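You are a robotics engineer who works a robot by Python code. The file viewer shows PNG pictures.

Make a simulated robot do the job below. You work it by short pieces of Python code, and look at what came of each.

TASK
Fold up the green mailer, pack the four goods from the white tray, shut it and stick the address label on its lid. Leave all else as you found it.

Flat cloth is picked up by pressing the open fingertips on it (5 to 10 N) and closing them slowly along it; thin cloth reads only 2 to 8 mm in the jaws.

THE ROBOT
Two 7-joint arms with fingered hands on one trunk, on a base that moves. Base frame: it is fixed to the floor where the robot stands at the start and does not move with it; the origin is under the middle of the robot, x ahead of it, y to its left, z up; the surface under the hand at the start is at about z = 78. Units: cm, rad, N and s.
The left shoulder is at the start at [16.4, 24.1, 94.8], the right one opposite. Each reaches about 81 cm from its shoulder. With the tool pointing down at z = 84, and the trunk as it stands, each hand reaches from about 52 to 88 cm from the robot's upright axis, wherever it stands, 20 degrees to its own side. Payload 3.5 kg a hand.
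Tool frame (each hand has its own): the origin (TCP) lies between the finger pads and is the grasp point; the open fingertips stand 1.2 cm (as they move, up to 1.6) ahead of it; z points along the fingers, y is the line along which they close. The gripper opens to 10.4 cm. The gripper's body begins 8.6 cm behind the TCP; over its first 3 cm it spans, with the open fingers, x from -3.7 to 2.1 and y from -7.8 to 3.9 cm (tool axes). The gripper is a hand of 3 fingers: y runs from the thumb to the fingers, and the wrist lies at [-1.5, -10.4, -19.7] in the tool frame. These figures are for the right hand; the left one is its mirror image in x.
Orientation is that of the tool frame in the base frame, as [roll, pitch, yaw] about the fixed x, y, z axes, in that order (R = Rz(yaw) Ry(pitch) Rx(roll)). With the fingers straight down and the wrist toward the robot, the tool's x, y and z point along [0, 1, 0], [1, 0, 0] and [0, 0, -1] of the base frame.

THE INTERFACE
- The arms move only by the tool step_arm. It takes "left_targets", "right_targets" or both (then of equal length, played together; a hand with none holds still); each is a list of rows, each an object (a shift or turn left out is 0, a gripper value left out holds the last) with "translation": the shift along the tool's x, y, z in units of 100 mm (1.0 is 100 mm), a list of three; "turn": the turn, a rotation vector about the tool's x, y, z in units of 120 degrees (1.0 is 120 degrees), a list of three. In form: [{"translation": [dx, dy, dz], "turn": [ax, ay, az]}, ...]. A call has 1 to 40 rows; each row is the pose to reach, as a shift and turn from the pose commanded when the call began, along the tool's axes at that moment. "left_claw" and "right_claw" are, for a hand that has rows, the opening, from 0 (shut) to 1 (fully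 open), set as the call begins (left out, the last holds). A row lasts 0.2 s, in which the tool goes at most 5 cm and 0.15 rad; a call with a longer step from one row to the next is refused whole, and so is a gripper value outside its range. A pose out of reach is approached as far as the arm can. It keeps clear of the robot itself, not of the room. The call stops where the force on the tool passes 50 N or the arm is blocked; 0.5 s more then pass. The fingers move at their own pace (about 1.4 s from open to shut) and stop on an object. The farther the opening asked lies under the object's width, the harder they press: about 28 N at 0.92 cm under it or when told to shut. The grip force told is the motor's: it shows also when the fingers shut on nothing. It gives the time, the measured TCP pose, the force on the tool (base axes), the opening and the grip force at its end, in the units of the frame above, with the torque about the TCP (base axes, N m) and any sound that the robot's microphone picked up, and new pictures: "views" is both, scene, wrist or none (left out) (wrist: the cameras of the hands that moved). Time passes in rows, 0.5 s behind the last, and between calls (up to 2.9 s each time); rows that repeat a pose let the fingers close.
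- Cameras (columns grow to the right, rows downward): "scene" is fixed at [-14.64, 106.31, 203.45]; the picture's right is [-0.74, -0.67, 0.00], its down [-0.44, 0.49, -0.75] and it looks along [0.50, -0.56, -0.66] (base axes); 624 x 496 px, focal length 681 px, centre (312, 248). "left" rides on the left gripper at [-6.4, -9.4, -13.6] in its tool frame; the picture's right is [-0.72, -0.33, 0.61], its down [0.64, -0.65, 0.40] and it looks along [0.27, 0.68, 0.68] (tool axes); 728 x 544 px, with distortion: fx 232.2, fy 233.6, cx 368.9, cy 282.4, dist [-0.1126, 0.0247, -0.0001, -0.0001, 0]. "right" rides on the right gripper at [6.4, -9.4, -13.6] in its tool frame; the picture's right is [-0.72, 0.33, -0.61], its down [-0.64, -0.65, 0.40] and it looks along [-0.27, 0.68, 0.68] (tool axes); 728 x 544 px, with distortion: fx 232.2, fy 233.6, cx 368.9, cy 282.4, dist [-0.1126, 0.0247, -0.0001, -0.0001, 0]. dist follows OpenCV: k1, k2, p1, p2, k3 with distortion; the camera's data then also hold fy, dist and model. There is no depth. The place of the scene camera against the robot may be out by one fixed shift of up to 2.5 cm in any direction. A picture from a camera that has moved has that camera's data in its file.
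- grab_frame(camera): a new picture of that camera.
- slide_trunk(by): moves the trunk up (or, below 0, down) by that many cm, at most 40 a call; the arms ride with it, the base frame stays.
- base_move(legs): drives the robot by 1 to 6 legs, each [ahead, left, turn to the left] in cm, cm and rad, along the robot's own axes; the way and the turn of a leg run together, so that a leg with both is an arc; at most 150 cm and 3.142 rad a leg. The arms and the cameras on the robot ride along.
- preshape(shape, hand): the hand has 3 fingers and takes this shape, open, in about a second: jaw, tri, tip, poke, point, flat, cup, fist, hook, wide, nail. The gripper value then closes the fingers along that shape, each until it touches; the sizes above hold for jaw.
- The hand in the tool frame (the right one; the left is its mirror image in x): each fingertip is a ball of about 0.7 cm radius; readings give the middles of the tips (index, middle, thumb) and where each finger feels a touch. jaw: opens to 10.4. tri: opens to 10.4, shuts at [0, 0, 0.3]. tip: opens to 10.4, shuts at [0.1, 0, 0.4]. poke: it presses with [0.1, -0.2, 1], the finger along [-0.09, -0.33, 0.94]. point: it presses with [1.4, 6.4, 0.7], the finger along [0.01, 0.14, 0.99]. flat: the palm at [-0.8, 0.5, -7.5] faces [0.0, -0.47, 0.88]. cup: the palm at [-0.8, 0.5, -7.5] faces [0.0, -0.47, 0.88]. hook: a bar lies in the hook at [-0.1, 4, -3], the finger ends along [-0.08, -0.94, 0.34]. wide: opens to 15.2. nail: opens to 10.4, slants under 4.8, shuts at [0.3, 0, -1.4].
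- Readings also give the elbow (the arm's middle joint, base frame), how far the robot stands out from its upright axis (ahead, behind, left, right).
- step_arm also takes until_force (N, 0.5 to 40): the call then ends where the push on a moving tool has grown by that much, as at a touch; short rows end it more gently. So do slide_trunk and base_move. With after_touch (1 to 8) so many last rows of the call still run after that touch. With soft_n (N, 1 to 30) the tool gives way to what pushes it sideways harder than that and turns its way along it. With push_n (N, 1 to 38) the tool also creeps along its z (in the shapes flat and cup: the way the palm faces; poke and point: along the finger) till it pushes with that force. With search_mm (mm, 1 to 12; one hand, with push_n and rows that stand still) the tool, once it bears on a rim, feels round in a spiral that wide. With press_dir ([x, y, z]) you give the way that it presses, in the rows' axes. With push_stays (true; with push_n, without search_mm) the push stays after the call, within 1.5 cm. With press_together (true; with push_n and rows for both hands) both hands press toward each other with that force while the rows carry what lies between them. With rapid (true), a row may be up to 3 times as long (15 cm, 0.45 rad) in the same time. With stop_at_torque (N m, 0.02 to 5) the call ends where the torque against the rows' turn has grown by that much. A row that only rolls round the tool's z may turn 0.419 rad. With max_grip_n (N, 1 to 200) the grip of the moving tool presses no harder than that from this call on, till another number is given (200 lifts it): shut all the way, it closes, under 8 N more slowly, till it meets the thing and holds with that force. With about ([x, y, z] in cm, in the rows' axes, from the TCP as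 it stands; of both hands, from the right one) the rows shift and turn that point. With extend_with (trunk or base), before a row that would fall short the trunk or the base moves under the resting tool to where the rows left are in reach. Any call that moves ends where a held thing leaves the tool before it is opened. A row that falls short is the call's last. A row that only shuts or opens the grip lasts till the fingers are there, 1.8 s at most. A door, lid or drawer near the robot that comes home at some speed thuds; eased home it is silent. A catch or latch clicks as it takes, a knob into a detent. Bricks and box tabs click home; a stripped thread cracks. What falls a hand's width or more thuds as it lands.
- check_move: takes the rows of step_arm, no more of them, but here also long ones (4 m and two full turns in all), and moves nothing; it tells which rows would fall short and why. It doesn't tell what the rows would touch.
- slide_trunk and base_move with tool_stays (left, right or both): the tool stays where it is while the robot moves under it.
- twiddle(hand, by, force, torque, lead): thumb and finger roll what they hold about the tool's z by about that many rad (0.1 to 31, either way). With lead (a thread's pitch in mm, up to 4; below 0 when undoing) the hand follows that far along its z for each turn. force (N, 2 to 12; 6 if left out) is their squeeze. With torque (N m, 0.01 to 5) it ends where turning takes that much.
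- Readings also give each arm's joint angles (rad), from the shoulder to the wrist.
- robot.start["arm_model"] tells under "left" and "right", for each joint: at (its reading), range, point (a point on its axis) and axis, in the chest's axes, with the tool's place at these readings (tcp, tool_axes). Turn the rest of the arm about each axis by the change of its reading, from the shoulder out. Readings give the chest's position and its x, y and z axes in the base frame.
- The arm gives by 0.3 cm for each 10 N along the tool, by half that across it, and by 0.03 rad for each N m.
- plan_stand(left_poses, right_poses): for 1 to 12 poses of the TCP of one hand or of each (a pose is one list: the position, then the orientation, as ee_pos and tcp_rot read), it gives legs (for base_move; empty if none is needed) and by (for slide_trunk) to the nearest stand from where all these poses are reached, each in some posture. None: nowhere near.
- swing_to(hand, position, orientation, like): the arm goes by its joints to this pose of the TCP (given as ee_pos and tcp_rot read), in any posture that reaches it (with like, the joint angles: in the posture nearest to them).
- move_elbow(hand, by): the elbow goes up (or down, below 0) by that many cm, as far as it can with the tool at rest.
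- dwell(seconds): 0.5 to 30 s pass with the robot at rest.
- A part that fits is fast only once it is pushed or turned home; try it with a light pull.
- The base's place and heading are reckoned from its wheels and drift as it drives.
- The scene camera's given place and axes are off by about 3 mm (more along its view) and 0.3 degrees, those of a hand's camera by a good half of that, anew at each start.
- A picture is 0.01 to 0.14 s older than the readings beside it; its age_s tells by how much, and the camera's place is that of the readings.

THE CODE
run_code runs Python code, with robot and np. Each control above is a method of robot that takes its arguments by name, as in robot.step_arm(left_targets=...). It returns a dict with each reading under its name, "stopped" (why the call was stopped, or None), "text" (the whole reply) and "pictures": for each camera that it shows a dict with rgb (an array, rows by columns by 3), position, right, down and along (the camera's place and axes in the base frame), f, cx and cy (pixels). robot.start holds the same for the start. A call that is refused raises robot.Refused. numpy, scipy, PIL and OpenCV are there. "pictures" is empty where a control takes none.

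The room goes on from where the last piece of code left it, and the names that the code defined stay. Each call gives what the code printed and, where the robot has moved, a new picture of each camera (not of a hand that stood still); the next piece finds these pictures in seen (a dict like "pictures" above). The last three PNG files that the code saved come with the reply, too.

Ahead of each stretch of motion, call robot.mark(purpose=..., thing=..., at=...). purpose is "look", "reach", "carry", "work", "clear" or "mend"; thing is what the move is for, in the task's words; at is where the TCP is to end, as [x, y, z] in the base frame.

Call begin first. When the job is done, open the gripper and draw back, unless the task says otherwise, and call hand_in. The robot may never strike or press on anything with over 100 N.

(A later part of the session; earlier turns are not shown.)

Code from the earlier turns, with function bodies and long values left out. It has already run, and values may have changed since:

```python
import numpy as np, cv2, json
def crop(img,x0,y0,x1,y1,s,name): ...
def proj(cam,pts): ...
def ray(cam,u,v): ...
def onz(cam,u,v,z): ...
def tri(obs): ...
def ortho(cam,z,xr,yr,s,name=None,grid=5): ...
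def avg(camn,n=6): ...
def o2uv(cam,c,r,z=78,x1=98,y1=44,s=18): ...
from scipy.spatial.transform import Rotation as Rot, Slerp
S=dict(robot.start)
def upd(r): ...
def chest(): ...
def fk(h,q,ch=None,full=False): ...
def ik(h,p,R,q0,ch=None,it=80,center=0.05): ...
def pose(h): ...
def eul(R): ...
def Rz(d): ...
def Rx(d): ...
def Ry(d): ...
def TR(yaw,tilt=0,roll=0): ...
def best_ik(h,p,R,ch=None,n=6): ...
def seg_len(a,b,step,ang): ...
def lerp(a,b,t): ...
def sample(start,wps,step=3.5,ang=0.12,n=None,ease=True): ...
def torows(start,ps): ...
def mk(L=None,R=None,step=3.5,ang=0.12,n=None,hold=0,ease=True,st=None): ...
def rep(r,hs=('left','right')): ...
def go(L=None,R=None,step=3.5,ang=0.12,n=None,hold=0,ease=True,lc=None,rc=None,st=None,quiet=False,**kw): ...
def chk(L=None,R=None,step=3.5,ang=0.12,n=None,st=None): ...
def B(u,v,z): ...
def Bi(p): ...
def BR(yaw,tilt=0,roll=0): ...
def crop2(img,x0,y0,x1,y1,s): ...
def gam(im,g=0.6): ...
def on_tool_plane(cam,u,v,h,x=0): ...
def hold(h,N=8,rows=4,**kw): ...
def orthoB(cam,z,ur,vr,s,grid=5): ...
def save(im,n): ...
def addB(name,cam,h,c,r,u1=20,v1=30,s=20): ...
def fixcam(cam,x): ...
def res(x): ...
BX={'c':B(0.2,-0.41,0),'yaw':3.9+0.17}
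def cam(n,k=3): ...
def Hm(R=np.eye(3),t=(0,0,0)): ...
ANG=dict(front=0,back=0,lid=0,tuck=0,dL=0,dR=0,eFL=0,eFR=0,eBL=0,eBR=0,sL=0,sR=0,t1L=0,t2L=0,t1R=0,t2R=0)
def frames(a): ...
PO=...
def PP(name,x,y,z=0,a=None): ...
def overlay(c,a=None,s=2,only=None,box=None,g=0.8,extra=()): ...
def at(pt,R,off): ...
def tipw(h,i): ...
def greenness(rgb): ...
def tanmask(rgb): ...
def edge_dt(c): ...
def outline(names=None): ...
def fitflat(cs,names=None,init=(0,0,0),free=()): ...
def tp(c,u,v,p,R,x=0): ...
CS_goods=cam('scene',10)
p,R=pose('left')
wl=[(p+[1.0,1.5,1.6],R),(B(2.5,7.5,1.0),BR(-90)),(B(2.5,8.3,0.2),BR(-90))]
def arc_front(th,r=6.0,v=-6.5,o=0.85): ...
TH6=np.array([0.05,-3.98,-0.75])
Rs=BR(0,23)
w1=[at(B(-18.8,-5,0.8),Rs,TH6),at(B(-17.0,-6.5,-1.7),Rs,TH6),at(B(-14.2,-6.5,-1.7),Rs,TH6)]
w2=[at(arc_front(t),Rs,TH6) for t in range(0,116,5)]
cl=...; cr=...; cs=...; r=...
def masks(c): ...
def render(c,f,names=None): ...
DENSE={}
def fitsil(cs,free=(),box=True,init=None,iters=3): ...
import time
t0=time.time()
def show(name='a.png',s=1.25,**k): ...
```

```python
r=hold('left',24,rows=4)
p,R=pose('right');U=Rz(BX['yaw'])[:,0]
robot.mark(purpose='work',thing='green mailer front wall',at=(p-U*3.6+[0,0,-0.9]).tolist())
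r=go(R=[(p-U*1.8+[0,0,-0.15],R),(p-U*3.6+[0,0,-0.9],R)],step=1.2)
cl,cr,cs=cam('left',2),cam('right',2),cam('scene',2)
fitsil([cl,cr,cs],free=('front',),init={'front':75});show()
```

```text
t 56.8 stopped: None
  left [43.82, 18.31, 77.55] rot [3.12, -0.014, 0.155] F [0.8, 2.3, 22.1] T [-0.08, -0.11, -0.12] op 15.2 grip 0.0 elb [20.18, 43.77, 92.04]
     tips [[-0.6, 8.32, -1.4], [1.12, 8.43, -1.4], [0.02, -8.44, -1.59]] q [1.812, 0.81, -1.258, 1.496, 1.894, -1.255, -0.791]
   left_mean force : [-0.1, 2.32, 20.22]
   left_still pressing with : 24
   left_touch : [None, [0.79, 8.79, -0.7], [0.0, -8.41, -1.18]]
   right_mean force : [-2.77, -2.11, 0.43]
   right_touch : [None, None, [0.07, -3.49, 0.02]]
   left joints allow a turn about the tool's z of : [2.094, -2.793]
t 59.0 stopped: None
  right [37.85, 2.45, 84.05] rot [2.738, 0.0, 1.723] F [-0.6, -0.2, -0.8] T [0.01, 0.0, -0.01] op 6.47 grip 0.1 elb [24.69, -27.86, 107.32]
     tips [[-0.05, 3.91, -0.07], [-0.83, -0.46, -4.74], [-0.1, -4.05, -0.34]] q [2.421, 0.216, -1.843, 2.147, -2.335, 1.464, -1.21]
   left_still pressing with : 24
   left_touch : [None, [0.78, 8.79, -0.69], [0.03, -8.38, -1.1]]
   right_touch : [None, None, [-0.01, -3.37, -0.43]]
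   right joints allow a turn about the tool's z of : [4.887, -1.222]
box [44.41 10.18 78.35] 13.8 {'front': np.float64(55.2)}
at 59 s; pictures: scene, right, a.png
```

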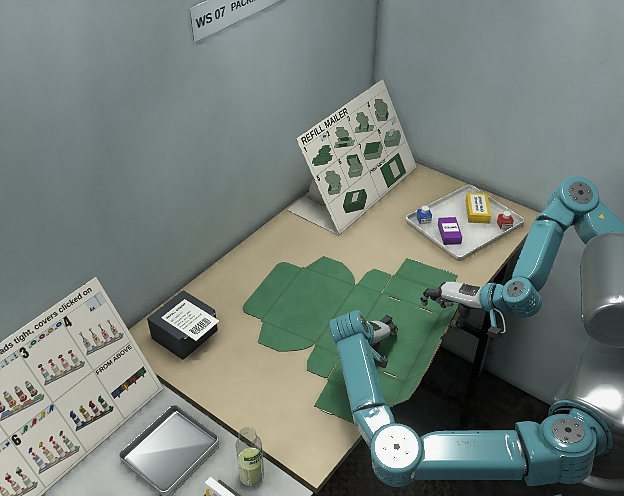

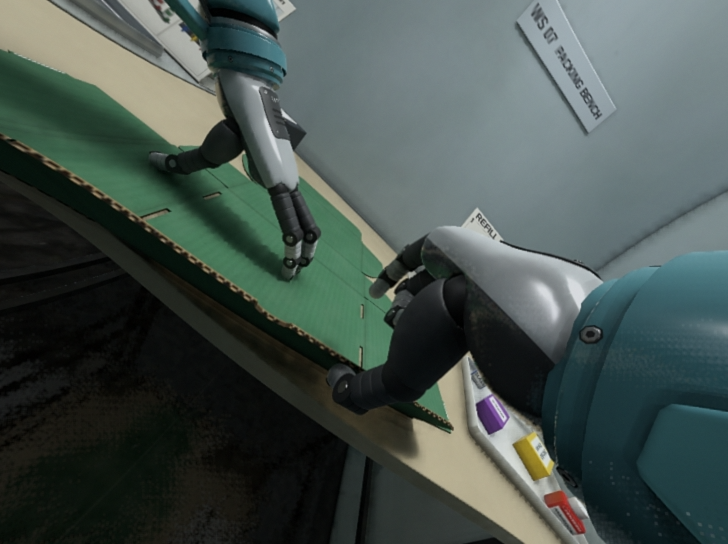

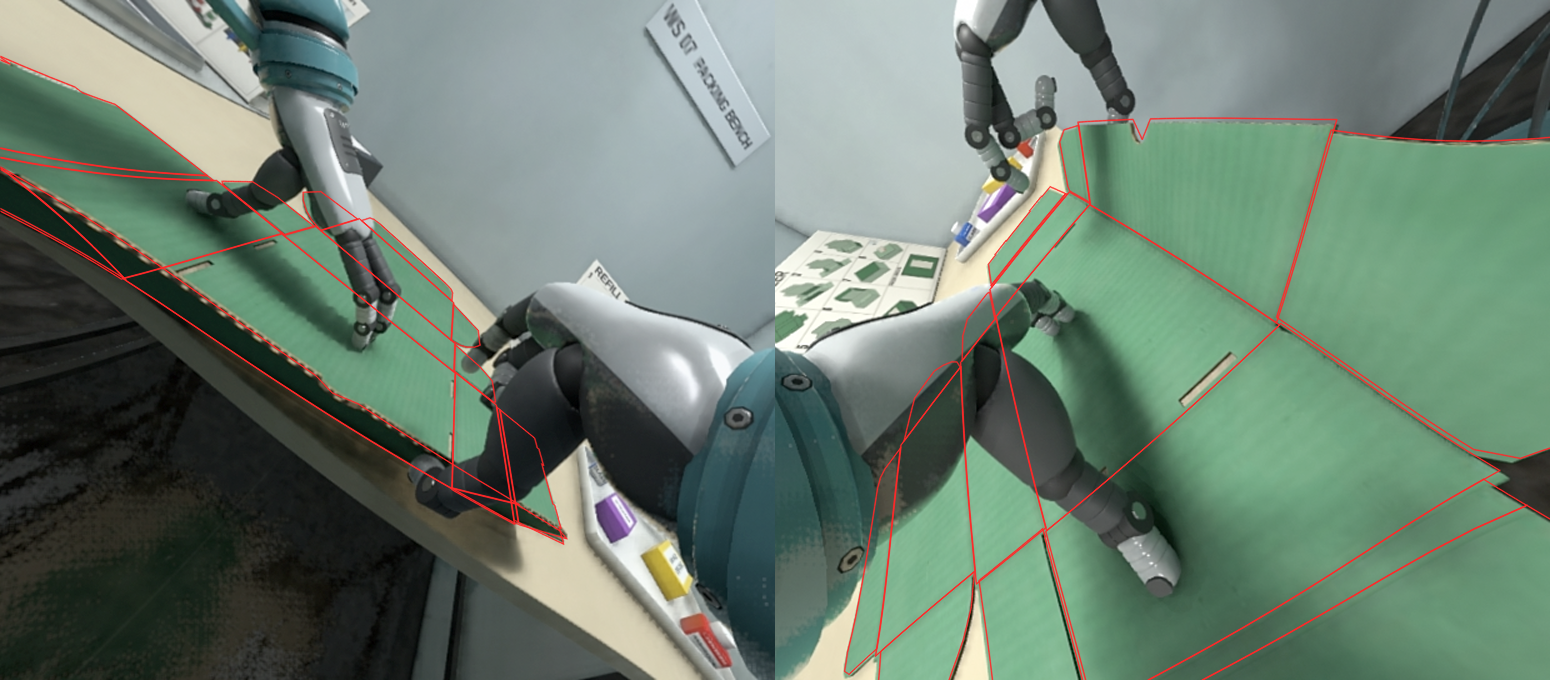

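```python
Rs=BR(0,20);TH6=np.array([0,-4.05,-0.3])
w2=[at(arc_front(t,r=6.0,v=-6.0,o=0.75),Rs,TH6) for t in range(65,151,5)]
robot.mark(purpose='work',thing='green mailer front wall',at=w2[-1][0].tolist())
r=go(R=w2,step=0.9,hold=2,until_force=10)
cl,cr,cs=cam('left',2),cam('right',2),cam('scene',2)
fitsil([cl,cr,cs],free=('front',),init={'front':145});show()
```

```text
t 63.6 stopped: stopped in row 13 (right hand): the force on the tool changed by as much as was asked; the commanded pose now lies on the row's line, as far along as the tool got
  right [45.86, 4.27, 83.94] rot [2.799, -0.001, 1.811] F [-4.5, -0.9, 2.2] T [-0.1, 0.17, 0.02] op 6.47 grip 0.0 elb [25.39, -27.83, 105.59]
     tips [[-0.05, 3.91, -0.07], [-0.83, -0.46, -4.74], [-0.29, -3.85, -0.34]] q [2.372, 0.213, -1.864, 1.805, -2.281, 1.15, -1.508]
   left_still pressing with : 24
   left_touch : [None, [0.73, 8.88, -0.74], [-0.05, -8.36, -1.07]]
   right_touch : [None, None, [-0.6, -3.99, 0.71]]
   right joints allow a turn about the tool's z of : [1.92, -0.698]
   stopped in row 13 (right hand) : the force on the tool changed by as much as was asked; the commanded pose now lies on the row's line, as far along as the tool got
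box [44.66 10.18 78.35] 14.8 {'front': np.float64(135.5)}
at 64 s; pictures: scene, right, a.png
```

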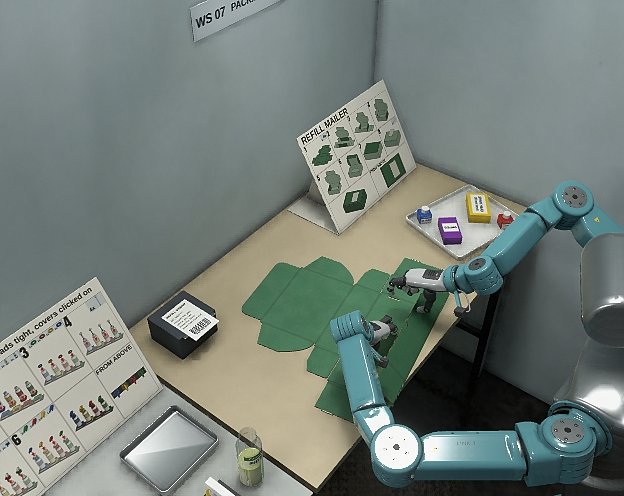

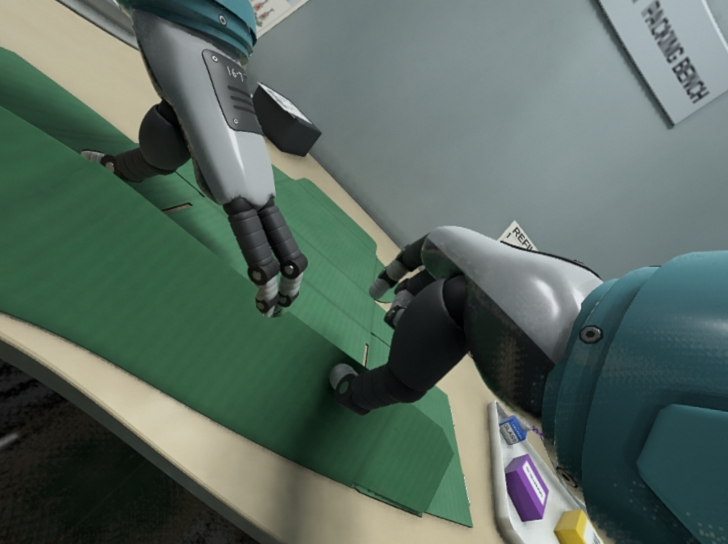

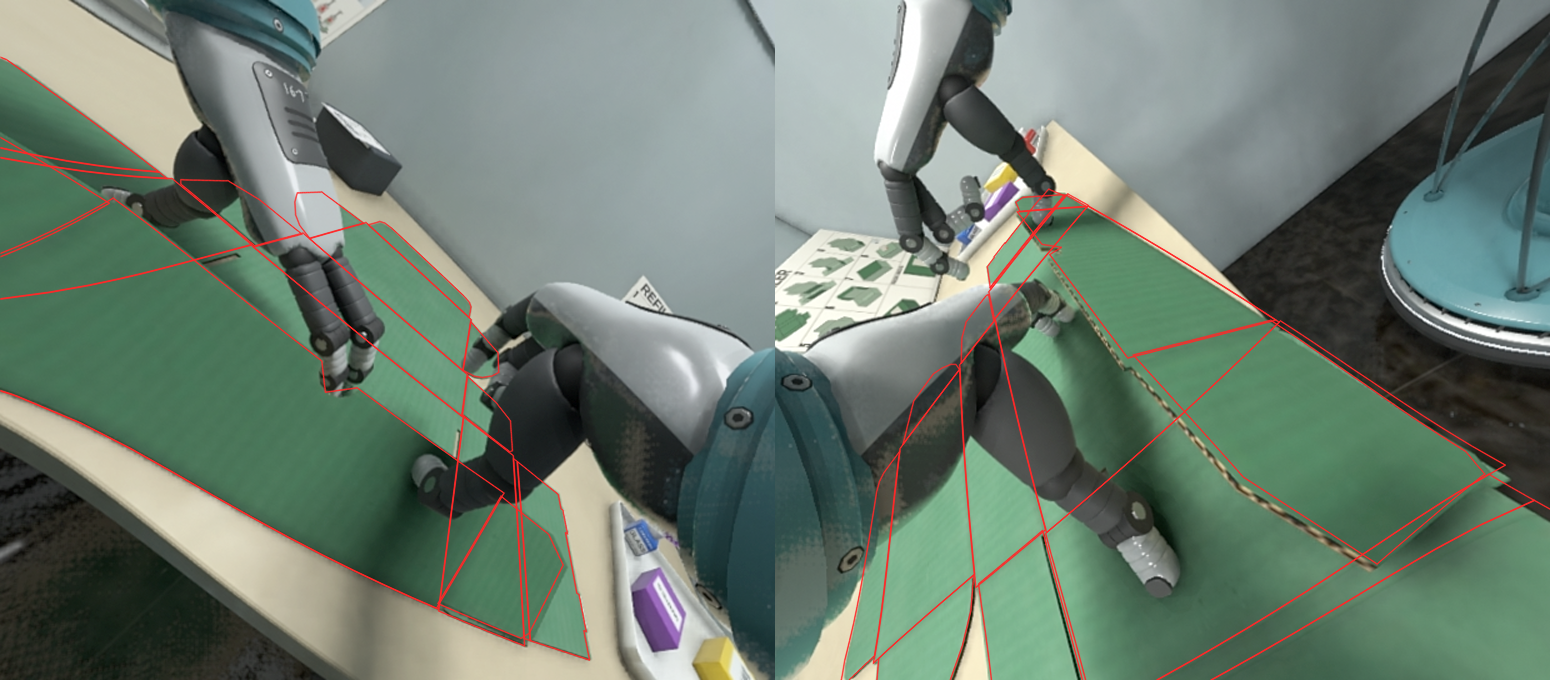

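```python
for i in range(2):
    r=upd(robot.dwell(seconds=2));print(r['t'],r.get('right_mean force'))
Rs=pose('right')[1]
w2=[at(arc_front(t,r=6.0,v=-6.0,o=0.75),Rs,TH6) for t in range(130,69,-5)]
r=go(R=w2,step=1.5)
cl,cr,cs=cam('left',2),cam('right',2),cam('scene',2)
fitsil([cl,cr,cs],free=('front',),init={'front':80});show()
```

```text
65.6 [-3.59, -1.62, 2.53]
67.6 [-3.1, -1.81, 2.96]
t 69.2 stopped: None
  right [39.93, 2.64, 84.57] rot [2.793, -0.002, 1.812] F [-0.7, 0.1, -0.3] T [-0.01, 0.02, 0.01] op 6.45 grip 0.2 elb [24.88, -29.85, 107.16]
     tips [[-0.05, 3.91, -0.07], [-0.83, -0.46, -4.74], [-0.08, -3.97, -0.14]] q [2.423, 0.278, -1.836, 2.07, -2.292, 1.295, -1.372]
   left_still pressing with : 24
   left_touch : [None, [0.89, 8.73, -0.59], [0.03, -8.42, -1.08]]
   right joints allow a turn about the tool's z of : [5.061, -0.873]
box [44.66 10.18 78.35] 14.8 {'front': np.float64(78.8)}
at 69 s; pictures: scene, right, a.png
```

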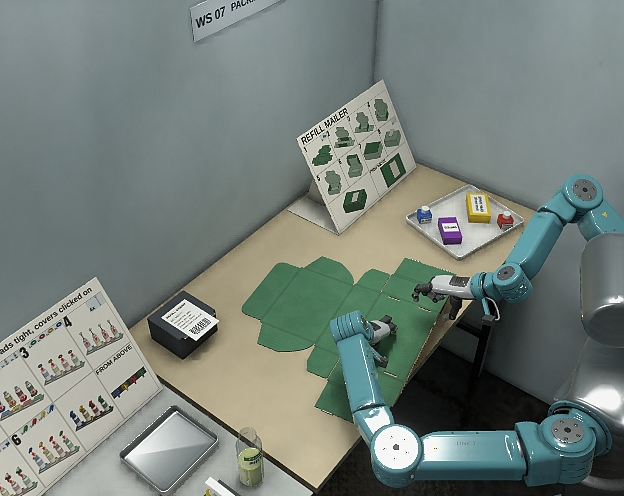

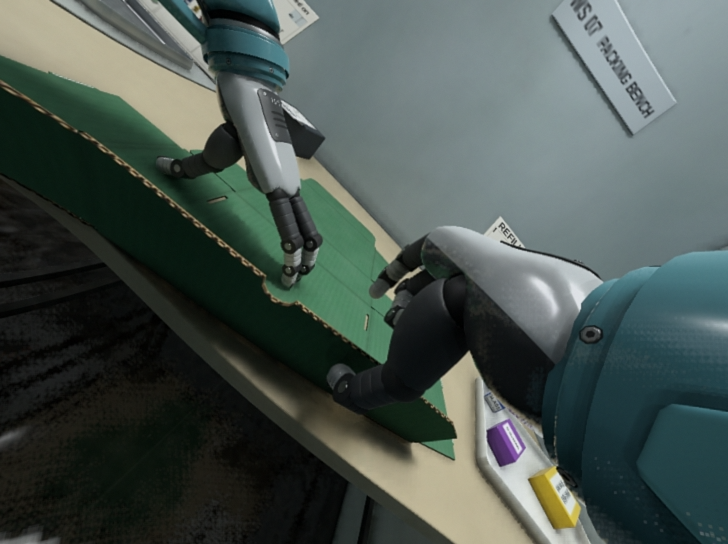

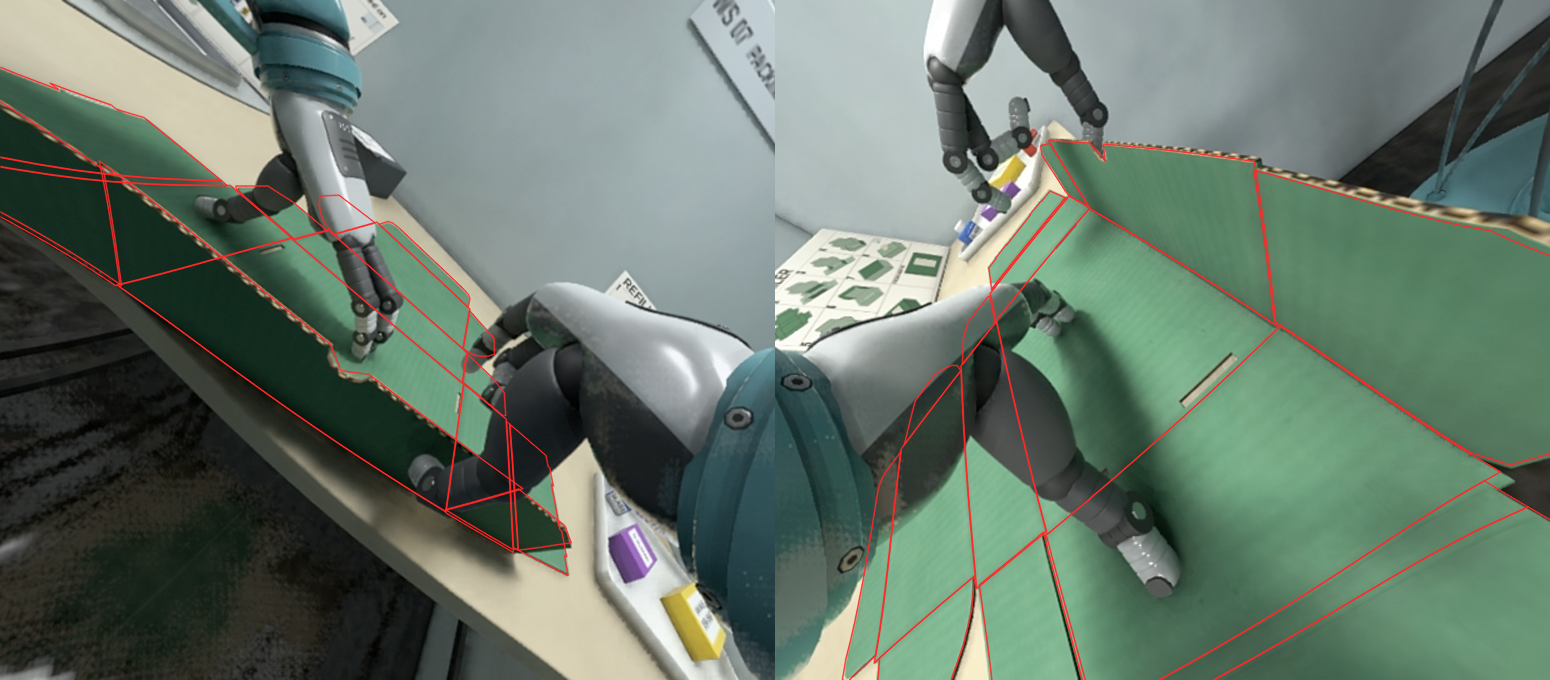

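```python
c=CS_goods
print('bottle foot',onz(c,250,474,78),'top',onz(c,247,434,91),onz(c,247,434,94))
print('metal tray',onz(c,218,439,79),onz(c,173,406,79))
print('table corner',onz(c,315,491,78),onz(c,160,381,78))
def paddle(yaw,pitch,roll=0):
    # flat hand: d = heading yaw (box frame), pitched down; palm down at roll 0
    dl=np.array([0,0.88,0.47]);nl=np.array([0,-0.47,0.88]);dl/=np.linalg.norm(dl);nl/=np.linalg.norm(nl)
    M=np.array([dl,nl,np.cross(dl,nl)]).T
    Wm=Rz(yaw+BX['yaw'])@Ry(pitch)@Rx(roll)@np.array([[1,0,0],[0,0,-1],np.cross([1,0,0],[0,0,-1])],float).T
    return Wm@M.T
Bs=dict(BX);BX.update(c=np.array([38.7,10.2,78.35]),yaw=5)
cp,cR=chest()
PT=np.array([-0.7,10.6,-2.0])
for dx,dy in[(0,0),(6,8),(8,8),(8,0)]:
    ch=(cp+[dx,dy,0],cR);o=[]
    for tp_,yaw,pi in[((14,22,2),-105,10),((14,9,2),-105,10),((8.8,9,6.3),-110,12),((4,9,5),-110,12)]:
        p,R=at(B(*tp_),paddle(yaw,pi),PT);e,m,q=best_ik('left',p,R,ch);pts=fk('left',q,ch,True)[2];o.append('%.1f/%.2f el%s wr%s'%(e,m,np.round(pts[3]),np.round(pts[5])))
    p,R=B(-8.6,4.5,4),BR(0,5);e,m,q=best_ik('right',p,R,ch);o.append('R %.1f/%.2f'%(e,m))
    print(dx,dy,o)
BX.update(Bs)
```

```text
bottle foot [43.58 58.96 78.  ] top [44.02 58.23 91.  ] [42.47 59.47 94.  ]
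metal tray [53.89 58.16 79.  ] [67.36 59.13 79.  ]
table corner [31.33 52.96 78.  ] [75.52 56.36 78.  ]
0 0 ['12.7/0.00 el[24. 39. 95.] wr[47. 54. 95.]', '7.1/0.12 el[26. 34. 94.] wr[52. 44. 92.]', '3.4/0.06 el[26. 33. 95.] wr[53. 43. 96.]', '0.0/0.27 el[23. 41. 96.] wr[51. 43. 95.]', 'R 0.0/0.20']
6 8 ['2.3/0.03 el[30. 47. 92.] wr[55. 58. 92.]', '0.0/0.45 el[31. 45. 94.] wr[58. 45. 91.]', '0.0/0.51 el[28. 50. 97.] wr[55. 44. 96.]', '0.0/0.65 el[25. 54. 96.] wr[51. 43. 95.]', 'R 0.0/0.32']
8 8 ['0.0/0.06 el[32. 46. 93.] wr[57. 58. 91.]', '0.0/0.55 el[31. 48. 94.] wr[58. 45. 91.]', '0.0/0.56 el[28. 52. 97.] wr[55. 44. 96.]', '0.0/0.69 el[25. 55. 96.] wr[51. 43. 95.]', 'R 0.0/0.28']
8 0 ['5.3/0.13 el[30. 42. 94.] wr[54. 56. 91.]', '0.0/0.29 el[31. 40. 94.] wr[58. 45. 91.]', '0.0/0.36 el[27. 45. 96.] wr[55. 44. 96.]', '0.0/0.49 el[23. 49. 96.] wr[51. 43. 95.]', 'R 0.0/0.11']
at 69 s; pictures: none, as the robot has not moved
```

```python
robot.mark(purpose='reach',thing='green mailer back wall',at=pose('left')[0].tolist())
r=upd(robot.base_move(legs=[[7,8,0]],tool_stays='both'));rep(r);print(S['robot x, y, heading'],S['chest position'])
cl,cr,cs=cam('left',2),cam('right',2),cam('scene',2)
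fitsil([cl,cr],free=('front',));show()
save(overlay(cs,s=3,box=(140,170,540,440)),'b.png')
```

```text
t 72.4 stopped: None
  left [43.85, 18.11, 77.47] rot [3.112, -0.014, 0.157] F [-2.5, 5.3, 25.8] T [-0.52, -0.21, 0.14] op 15.17 grip 0.1 elb [27.7, 51.53, 91.78]
     tips [[-0.6, 8.32, -1.4], [1.14, 8.2, -1.31], [0.02, -8.44, -1.59]] q [1.799, 0.803, -1.279, 1.869, 1.733, -1.126, -0.4]
  right [39.85, 2.31, 84.57] rot [2.794, -0.002, 1.807] F [0.1, 0.2, 0.3] T [0.0, -0.01, 0.01] op 6.45 grip 0.0 elb [28.2, -29.35, 107.76]
     tips [[-0.05, 3.91, -0.07], [-0.83, -0.46, -4.74], [0.03, -3.96, -0.14]] q [2.499, 0.536, -1.848, 2.478, -2.3, 1.4, -1.274]
   left_still pressing with : 24
   left_touch : [None, [0.78, 8.62, -0.6], [0.03, -8.43, -1.14]]
[-11.9, 7.86, -0.01] [2.49, 7.82, 96.04]
box [44.66 10.23 78.35] 14.6 {'front': np.float64(78.8)}
at 72 s; pictures: scene, right, a.png, b.png
```

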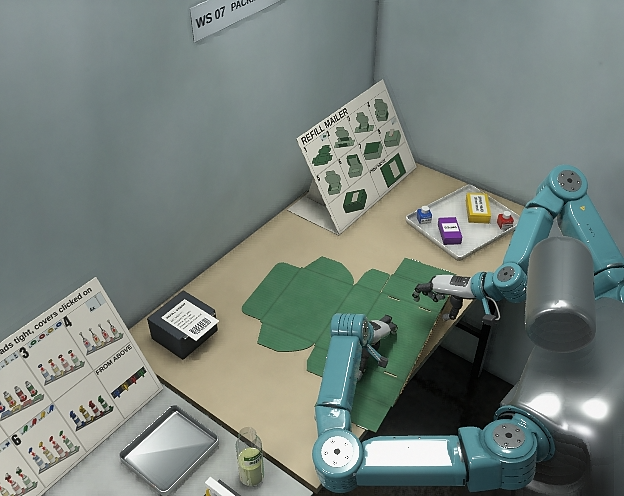

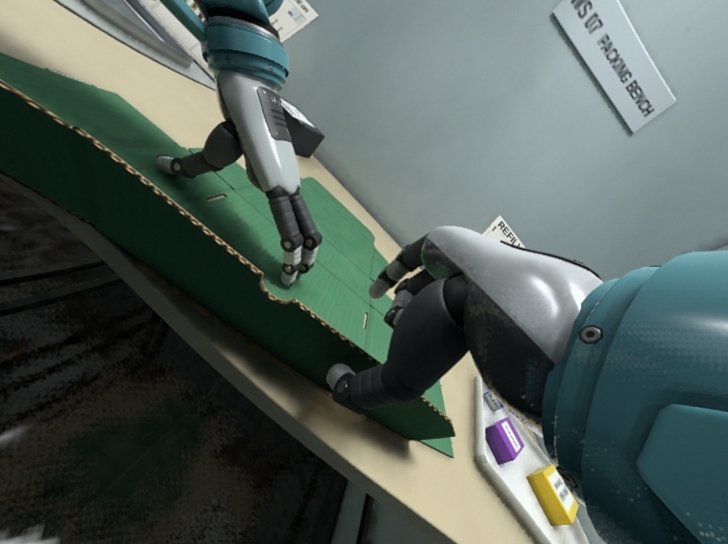

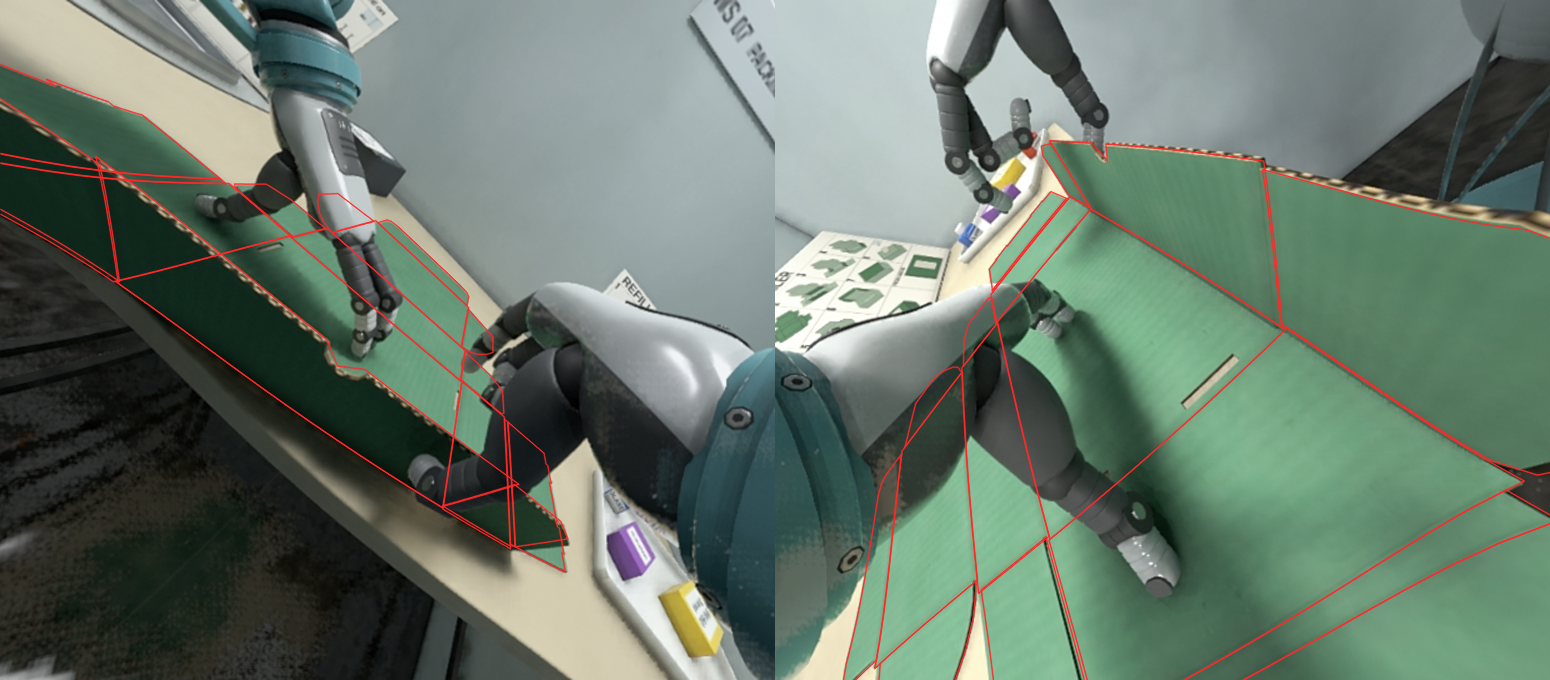

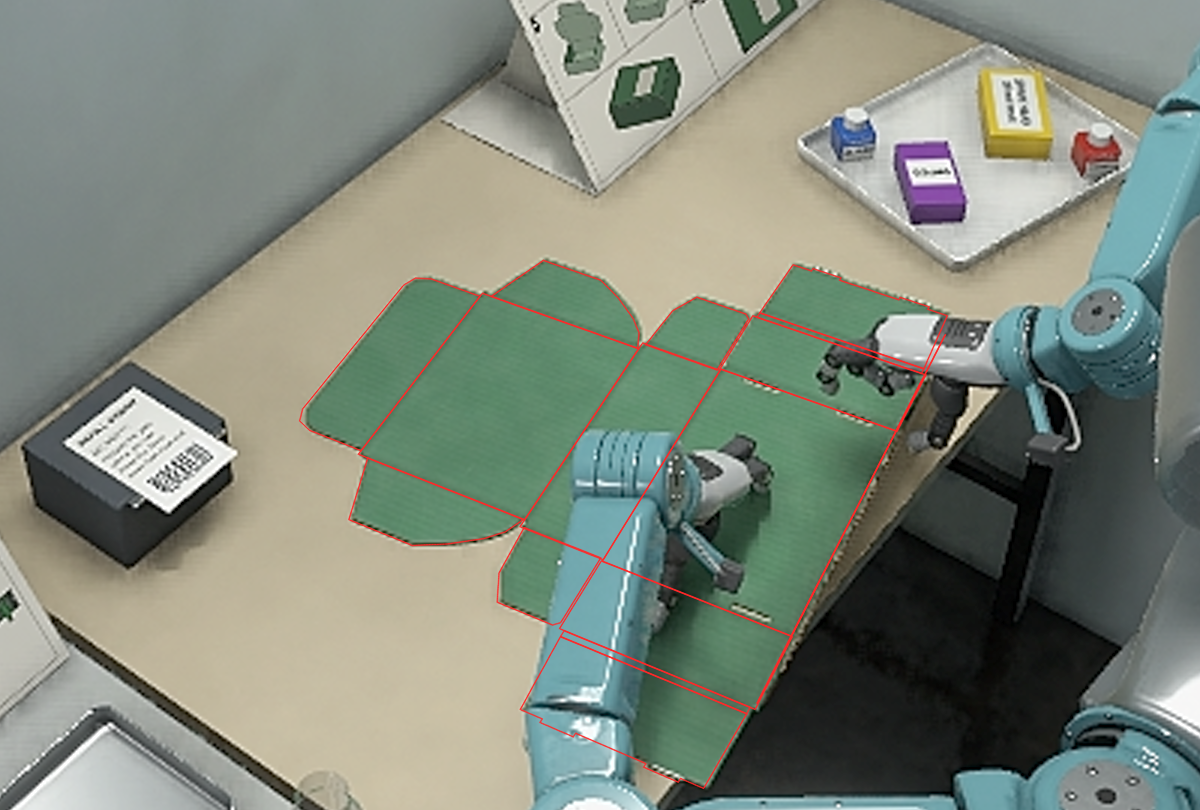

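```python
pin=(PP('front',4.3,-4.5),BR(0,7))
Bs=dict(BX);BX.update(c=np.array([38.8,10.2,78.35]),yaw=5)
pin2=(PP('front',4.3,-4.5),BR(0,7));holdp=at(B(-1.5,5,0.6),BR(0,8),[0,5.9,0.35])
Lw=[at(B(18,17.5,7),BR(-115,-5),PT),at(B(18,17.5,1.3),BR(-115,0),PT),at(B(13.6,9,1.3),BR(-115,16),PT),at(B(8.8,9,6.3),BR(-112,16),PT),at(B(4.3,9,4.9),BR(-112,16),PT)]
BX.update(Bs)
chk(R=[pin,pin2,(pin2[0]-[0,0,1.5],pin2[1]),holdp])
p,R=pose('left');chk(L=[(p+[0,0,8],R)]+Lw)
```

```text
every row is in reach
right fingertips at the last pose, as now bent (base frame): [[34.8, 14.8, 79.1], [30.0, 13.5, 83.1], [27.0, 14.1, 78.1]]
left hand would fall short: row 10, 11, 12, 13, 14, 15, 16 (row 10: the arm is stretched; short by 2.1 cm and 0.035 rad; another posture of the arm reaches the last pose; with extend_with the robot looks for a place from which the rows are in reach)
left fingertips at the last pose, as now bent (base frame): [[43.1, 21.3, 80.7], [44.7, 20.9, 80.5], [48.4, 36.6, 76.5]]
at 72 s; pictures: scene
```

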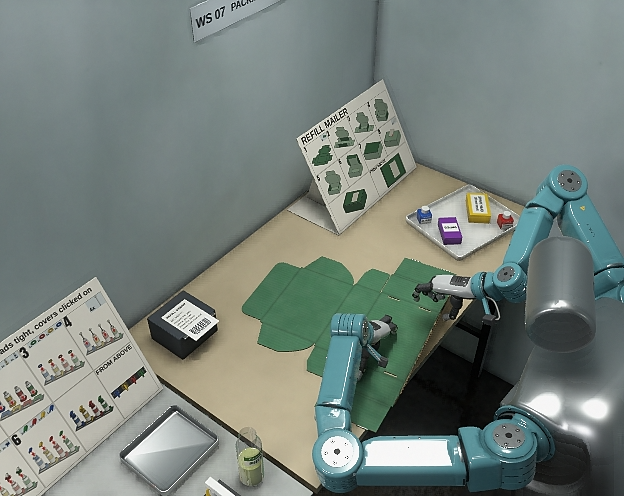

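```python
robot.mark(purpose='reach',thing='green mailer front wall',at=pin[0].tolist())
r=upd(robot.preshape(shape='jaw',hand='right'))
p,R=pose('left')
Lpre=(np.array([52.0,38.0,88.5]),TR(-96,0))
r=go(L=[(p+[0,0.5,5],R),Lpre],R=[(PP('front',5.2,2),BR(0,12)),pin],rc=0.45,step=3.5)
r=upd(robot.preshape(shape='flat',hand='left'));print(r['left_fingertips'])
r=go(R=[pose('right')],n=1,rc=0.0,max_grip_n=15)
```

```text
t 76.2 stopped: None
  left [52.37, 37.64, 87.29] rot [-3.125, 0.019, -0.11] F [-0.2, -0.2, -0.8] T [0.01, -0.04, 0.01] op 15.21 grip 0.1 elb [28.96, 49.36, 97.84]
     tips [[-0.6, 8.32, -1.4], [1.08, 8.27, -1.34], [0.01, -8.32, -1.54]] q [2.023, 0.716, -1.138, 0.932, 1.969, -1.852, -1.272]
  right [35.13, 12.42, 82.57] rot [3.023, -0.001, 1.823] F [0.4, 0.1, 0.0] T [0.0, 0.0, -0.02] op 4.68 grip 0.0 elb [31.11, -17.83, 108.41]
     tips [[0.59, 3.04, 0.36], [-1.09, 3.01, 0.43], [0.03, -3.17, 0.3]] q [2.452, 0.14, -1.703, 2.215, -1.984, 1.445, -1.237]
   left joints allow a turn about the tool's z of : [0.349, -4.014]
   right joints allow a turn about the tool's z of : [5.061, -1.222]
[[-1.08, 9.44, -2.46], [1.11, 10.56, -1.85], [-5.45, 4.87, -4.63]]
t 79.5 stopped: None
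  right [35.15, 12.41, 82.56] rot [3.023, -0.001, 1.821] F [0.4, -0.3, 0.4] T [0.04, -0.02, 0.0] op 0.0 grip 14.8 elb [31.11, -17.83, 108.41]
     tips [[0.62, 0.38, 0.38], [-1.12, 0.56, 0.31], [-0.02, -0.77, 0.29]] q [2.452, 0.14, -1.703, 2.215, -1.984, 1.445, -1.236]
   left_mean force : [-0.03, -0.01, 0.06]
   right_mean force : [0.1, 0.03, 0.08]
   right_touch : [[0.66, 0.07, 0.43], [-1.11, 0.01, 0.41], [-0.02, -0.28, 0.19]]
   right joints allow a turn about the tool's z of : [5.061, -1.222]
at 80 s; pictures: scene, right, left
```

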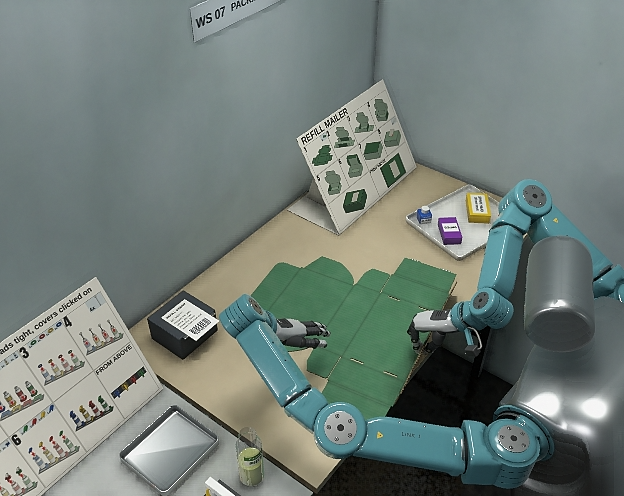

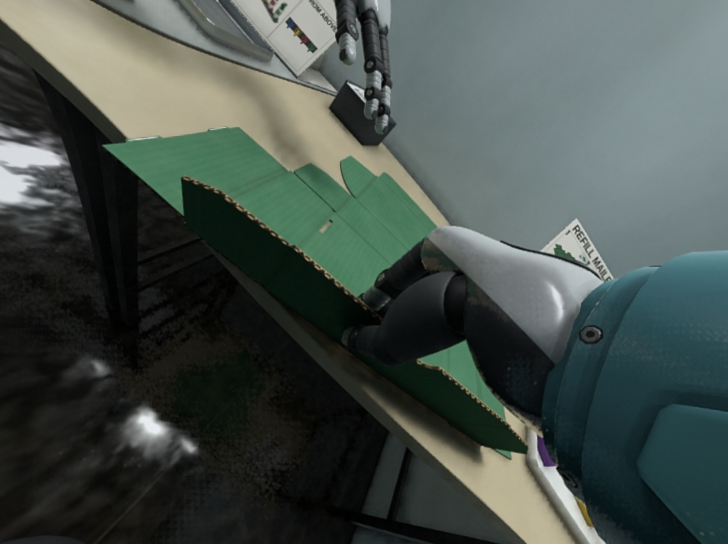

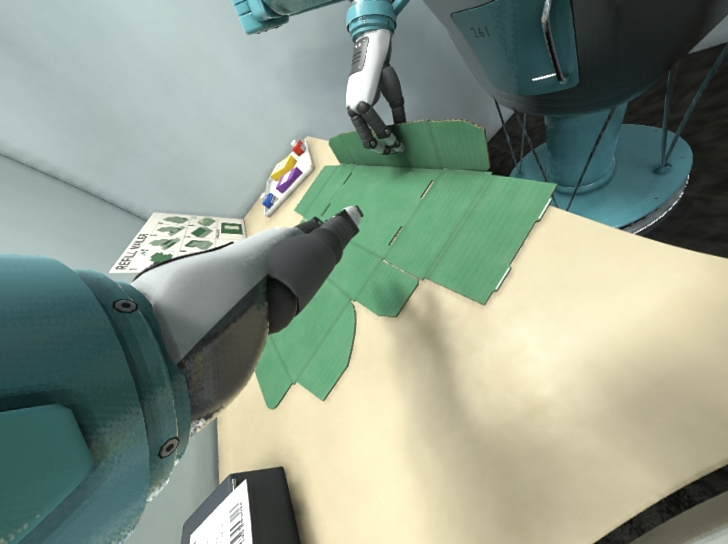

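```python
cl,cr,cs=cam('left',2),cam('right',2),cam('scene',2)
fitsil([cl,cs],free=('front',))
p,R=pose('right');rel=Bi(p);Rrel=Rz(BX['yaw']).T@R
BX.update(c=np.array([38.8,10.2,78.35]),yaw=4.6)
e=(B(*rel),Rz(BX['yaw'])@Rrel)
robot.mark(purpose='carry',thing='green mailer',at=e[0].tolist())
r=go(R=[e],step=1.2,ang=0.04)
cl,cr,cs=cam('left',2),cam('right',2),cam('scene',2)
fitsil([cl,cs],free=('front',));show()
print('table edge at u =',Bi([34.6,10,78])[0],Bi([34.6-0.073*27,37,78])[0],Bi([34.6+0.073*27,-17,78])[0])
```

```text
box [44.51  9.98 78.35] 14.8 {'front': np.float64(79.5)}
t 81.0 stopped: None
  right [29.97, 13.93, 82.45] rot [3.018, -0.004, 1.652] F [0.2, 0.4, -0.4] T [-0.01, -0.02, 0.05] op 0.0 grip 15.1 elb [30.21, -11.25, 109.95]
     tips [[0.62, 0.38, 0.38], [-1.09, 0.5, 0.4], [-0.11, -0.87, 0.28]] q [2.512, -0.066, -1.635, 2.217, -1.833, 1.627, -0.927]
   right_touch : [[0.38, -0.08, 0.45], [-1.12, 0.09, 0.42], [0.03, -0.43, 0.21]]
   right joints allow a turn about the tool's z of : [4.712, -1.571]
box [39.15 10.95 78.35] 10.6 {'front': np.float64(78.5)}
table edge at u = -4.647109621712554 -1.6177887283428767 -7.67643051508223
at 81 s; pictures: scene, right, a.png
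```

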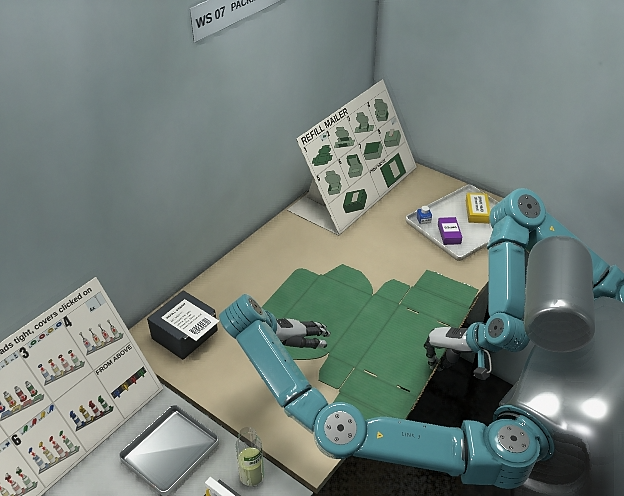

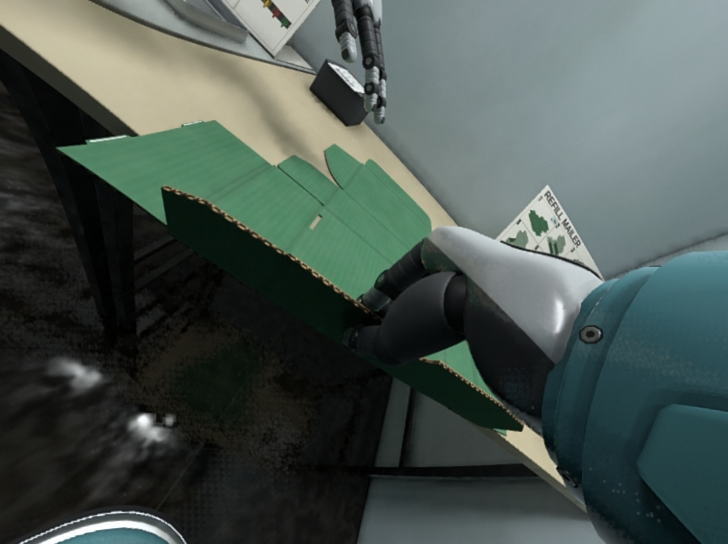

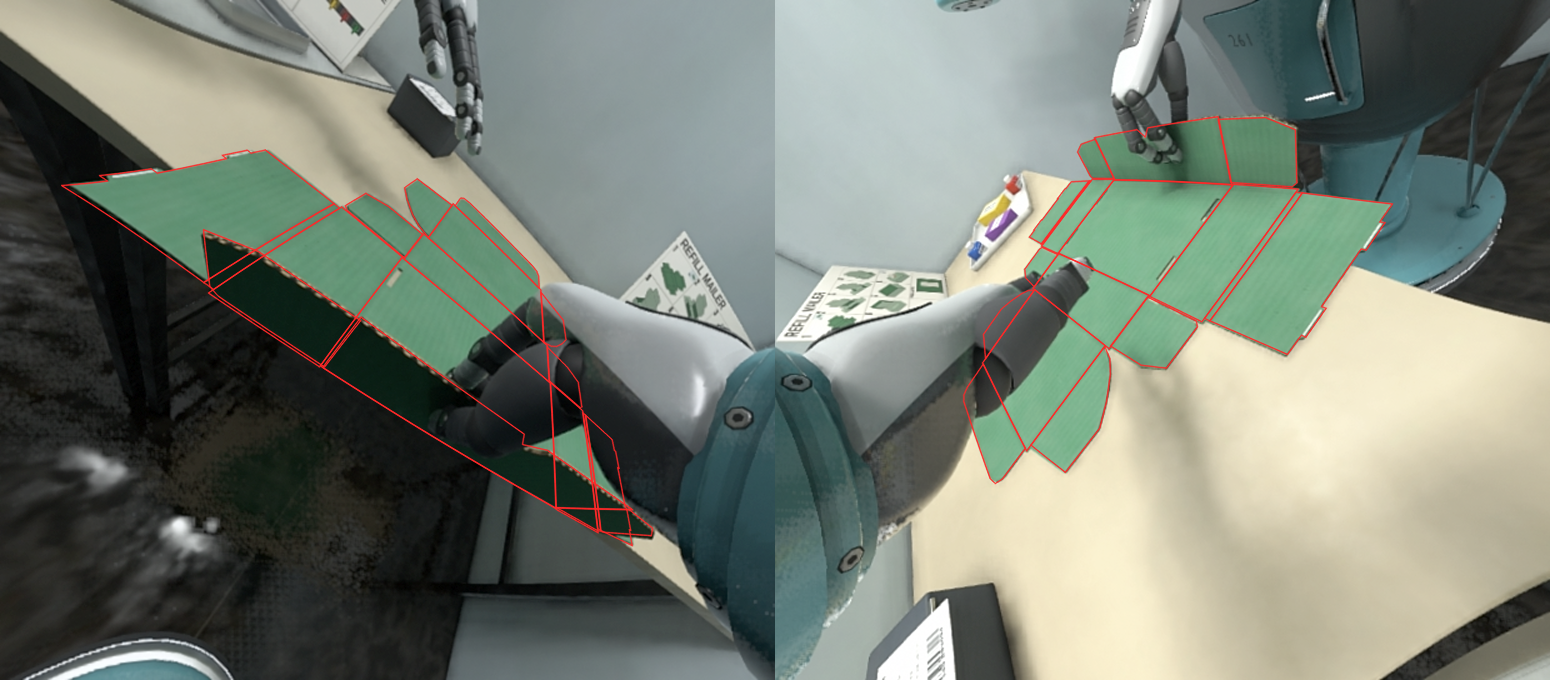

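```python
p,R=pose('right');P_FLAT=(p.copy(),R.copy())
e=(p+[-0.1,0,-1.5],R@Rx(-2))
robot.mark(purpose='work',thing='green mailer',at=e[0].tolist())
r=go(R=[e],step=0.4,hold=1)
cl,cr,cs=cam('left',2),cam('right',2),cam('scene',2)
show();save(overlay(cs,s=3,box=(200,220,500,440)),'b.png')
```

```text
t 82.4 stopped: None
  right [29.76, 14.11, 81.09] rot [2.988, -0.002, 1.642] F [-1.1, -1.0, 4.5] T [-0.02, -0.03, 0.02] op 0.0 grip 14.7 elb [31.11, -10.4, 108.2]
     tips [[0.67, 0.34, 0.41], [-1.04, 0.61, 0.29], [-0.16, -0.98, 0.28]] q [2.443, -0.099, -1.649, 2.229, -1.902, 1.696, -0.885]
   right_touch : [[0.46, -0.08, 0.46], [-1.11, 0.03, 0.28], [0.03, -0.36, 0.17]]
   right joints allow a turn about the tool's z of : [4.712, -1.571]
at 82 s; pictures: scene, right, a.png, b.png
```

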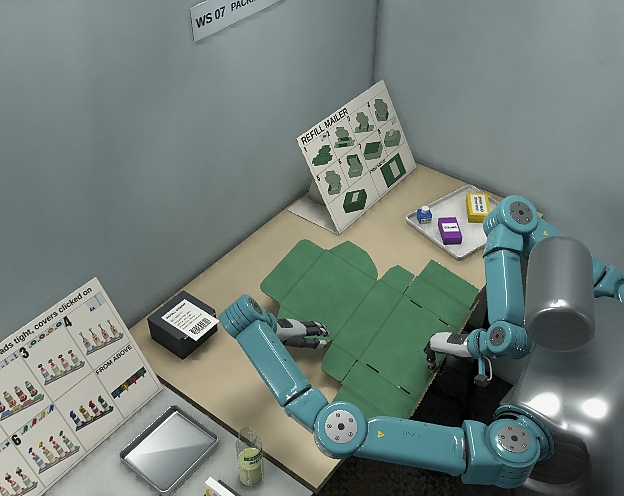

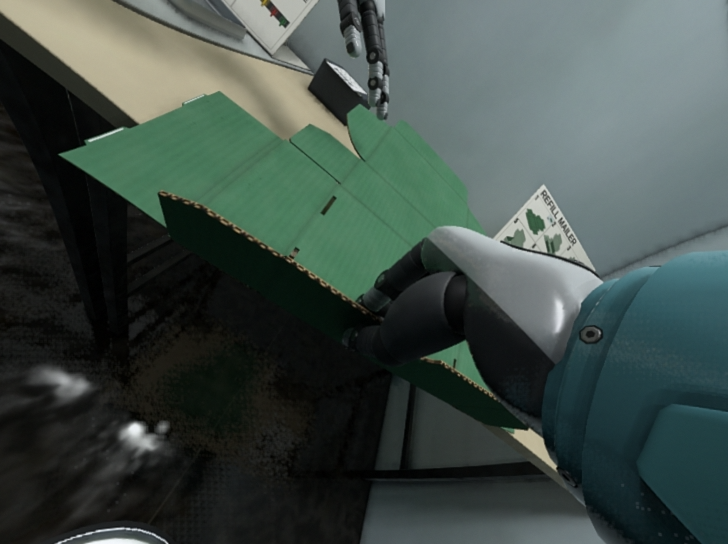

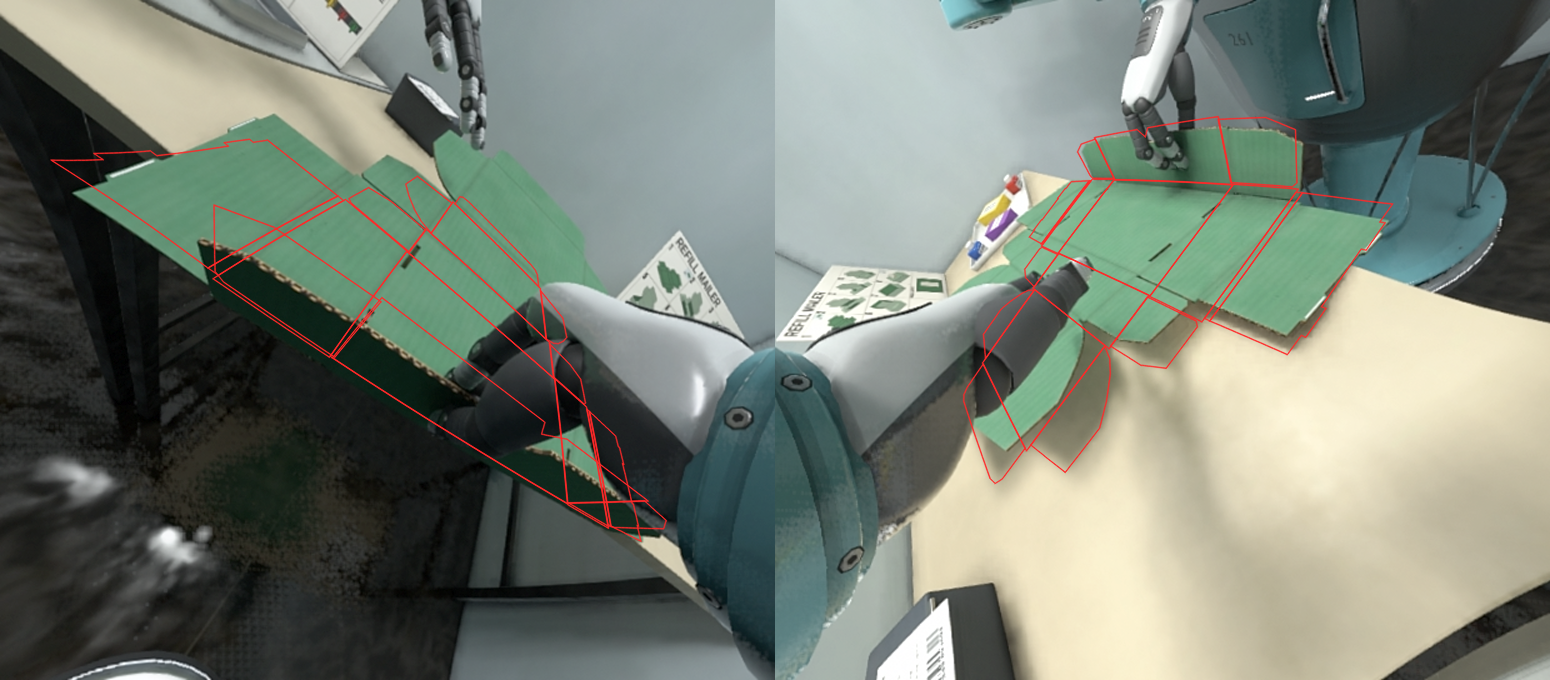

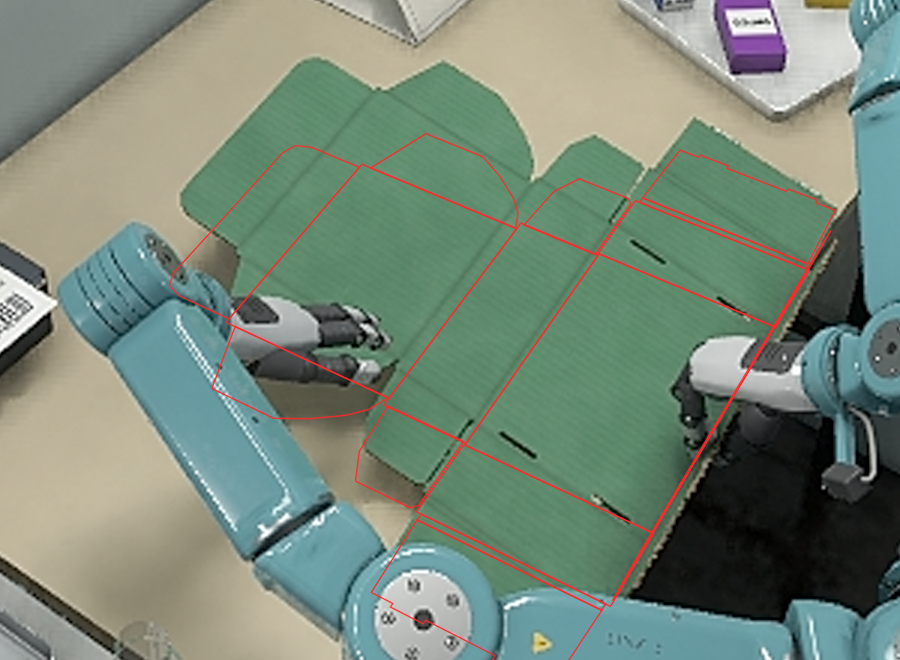

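```python
_frames=frames
EDGE0=np.array([34.6,10,78.0]);EDGED=Rz(4.1)[:,1]
ANG['tip']=0
def frames(a):
    f=_frames(a)
    if a.get('tip',0):
        Rt=Rot.from_rotvec(-EDGED*np.radians(a['tip'])).as_matrix();T=Hm(Rt,EDGE0-Rt@EDGE0);f={k:T@v for k,v in f.items()}
    return f
fitsil([cl,cr,cs],free=('tip','back','lid','front'),init={'tip':14,'back':-2,'front':88});show()
for n,x,y in[('back',5.8,10),('eBL',7.58,-5.45),('lid',0,10.9),('dL',6.4,-6.7),('dL',3.2,-2),('tuck',6.8,8)]: print(n,Bi(PP(n,x,y)))
```

```text
box [39.05 10.95 78.35] 10.4 {'tip': np.float64(19.0), 'back': np.float64(-9.5), 'lid': np.float64(6.2), 'front': np.float64(94.0)}
back [12.95 10.08  4.51]
eBL [12.66 19.27  4.13]
lid [14.46 10.98  4.73]
dL [20.95 17.4   6.31]
dL [16.41 14.18  5.16]
tuck [35.82  8.16 10.82]
at 82 s; pictures: a.png
```

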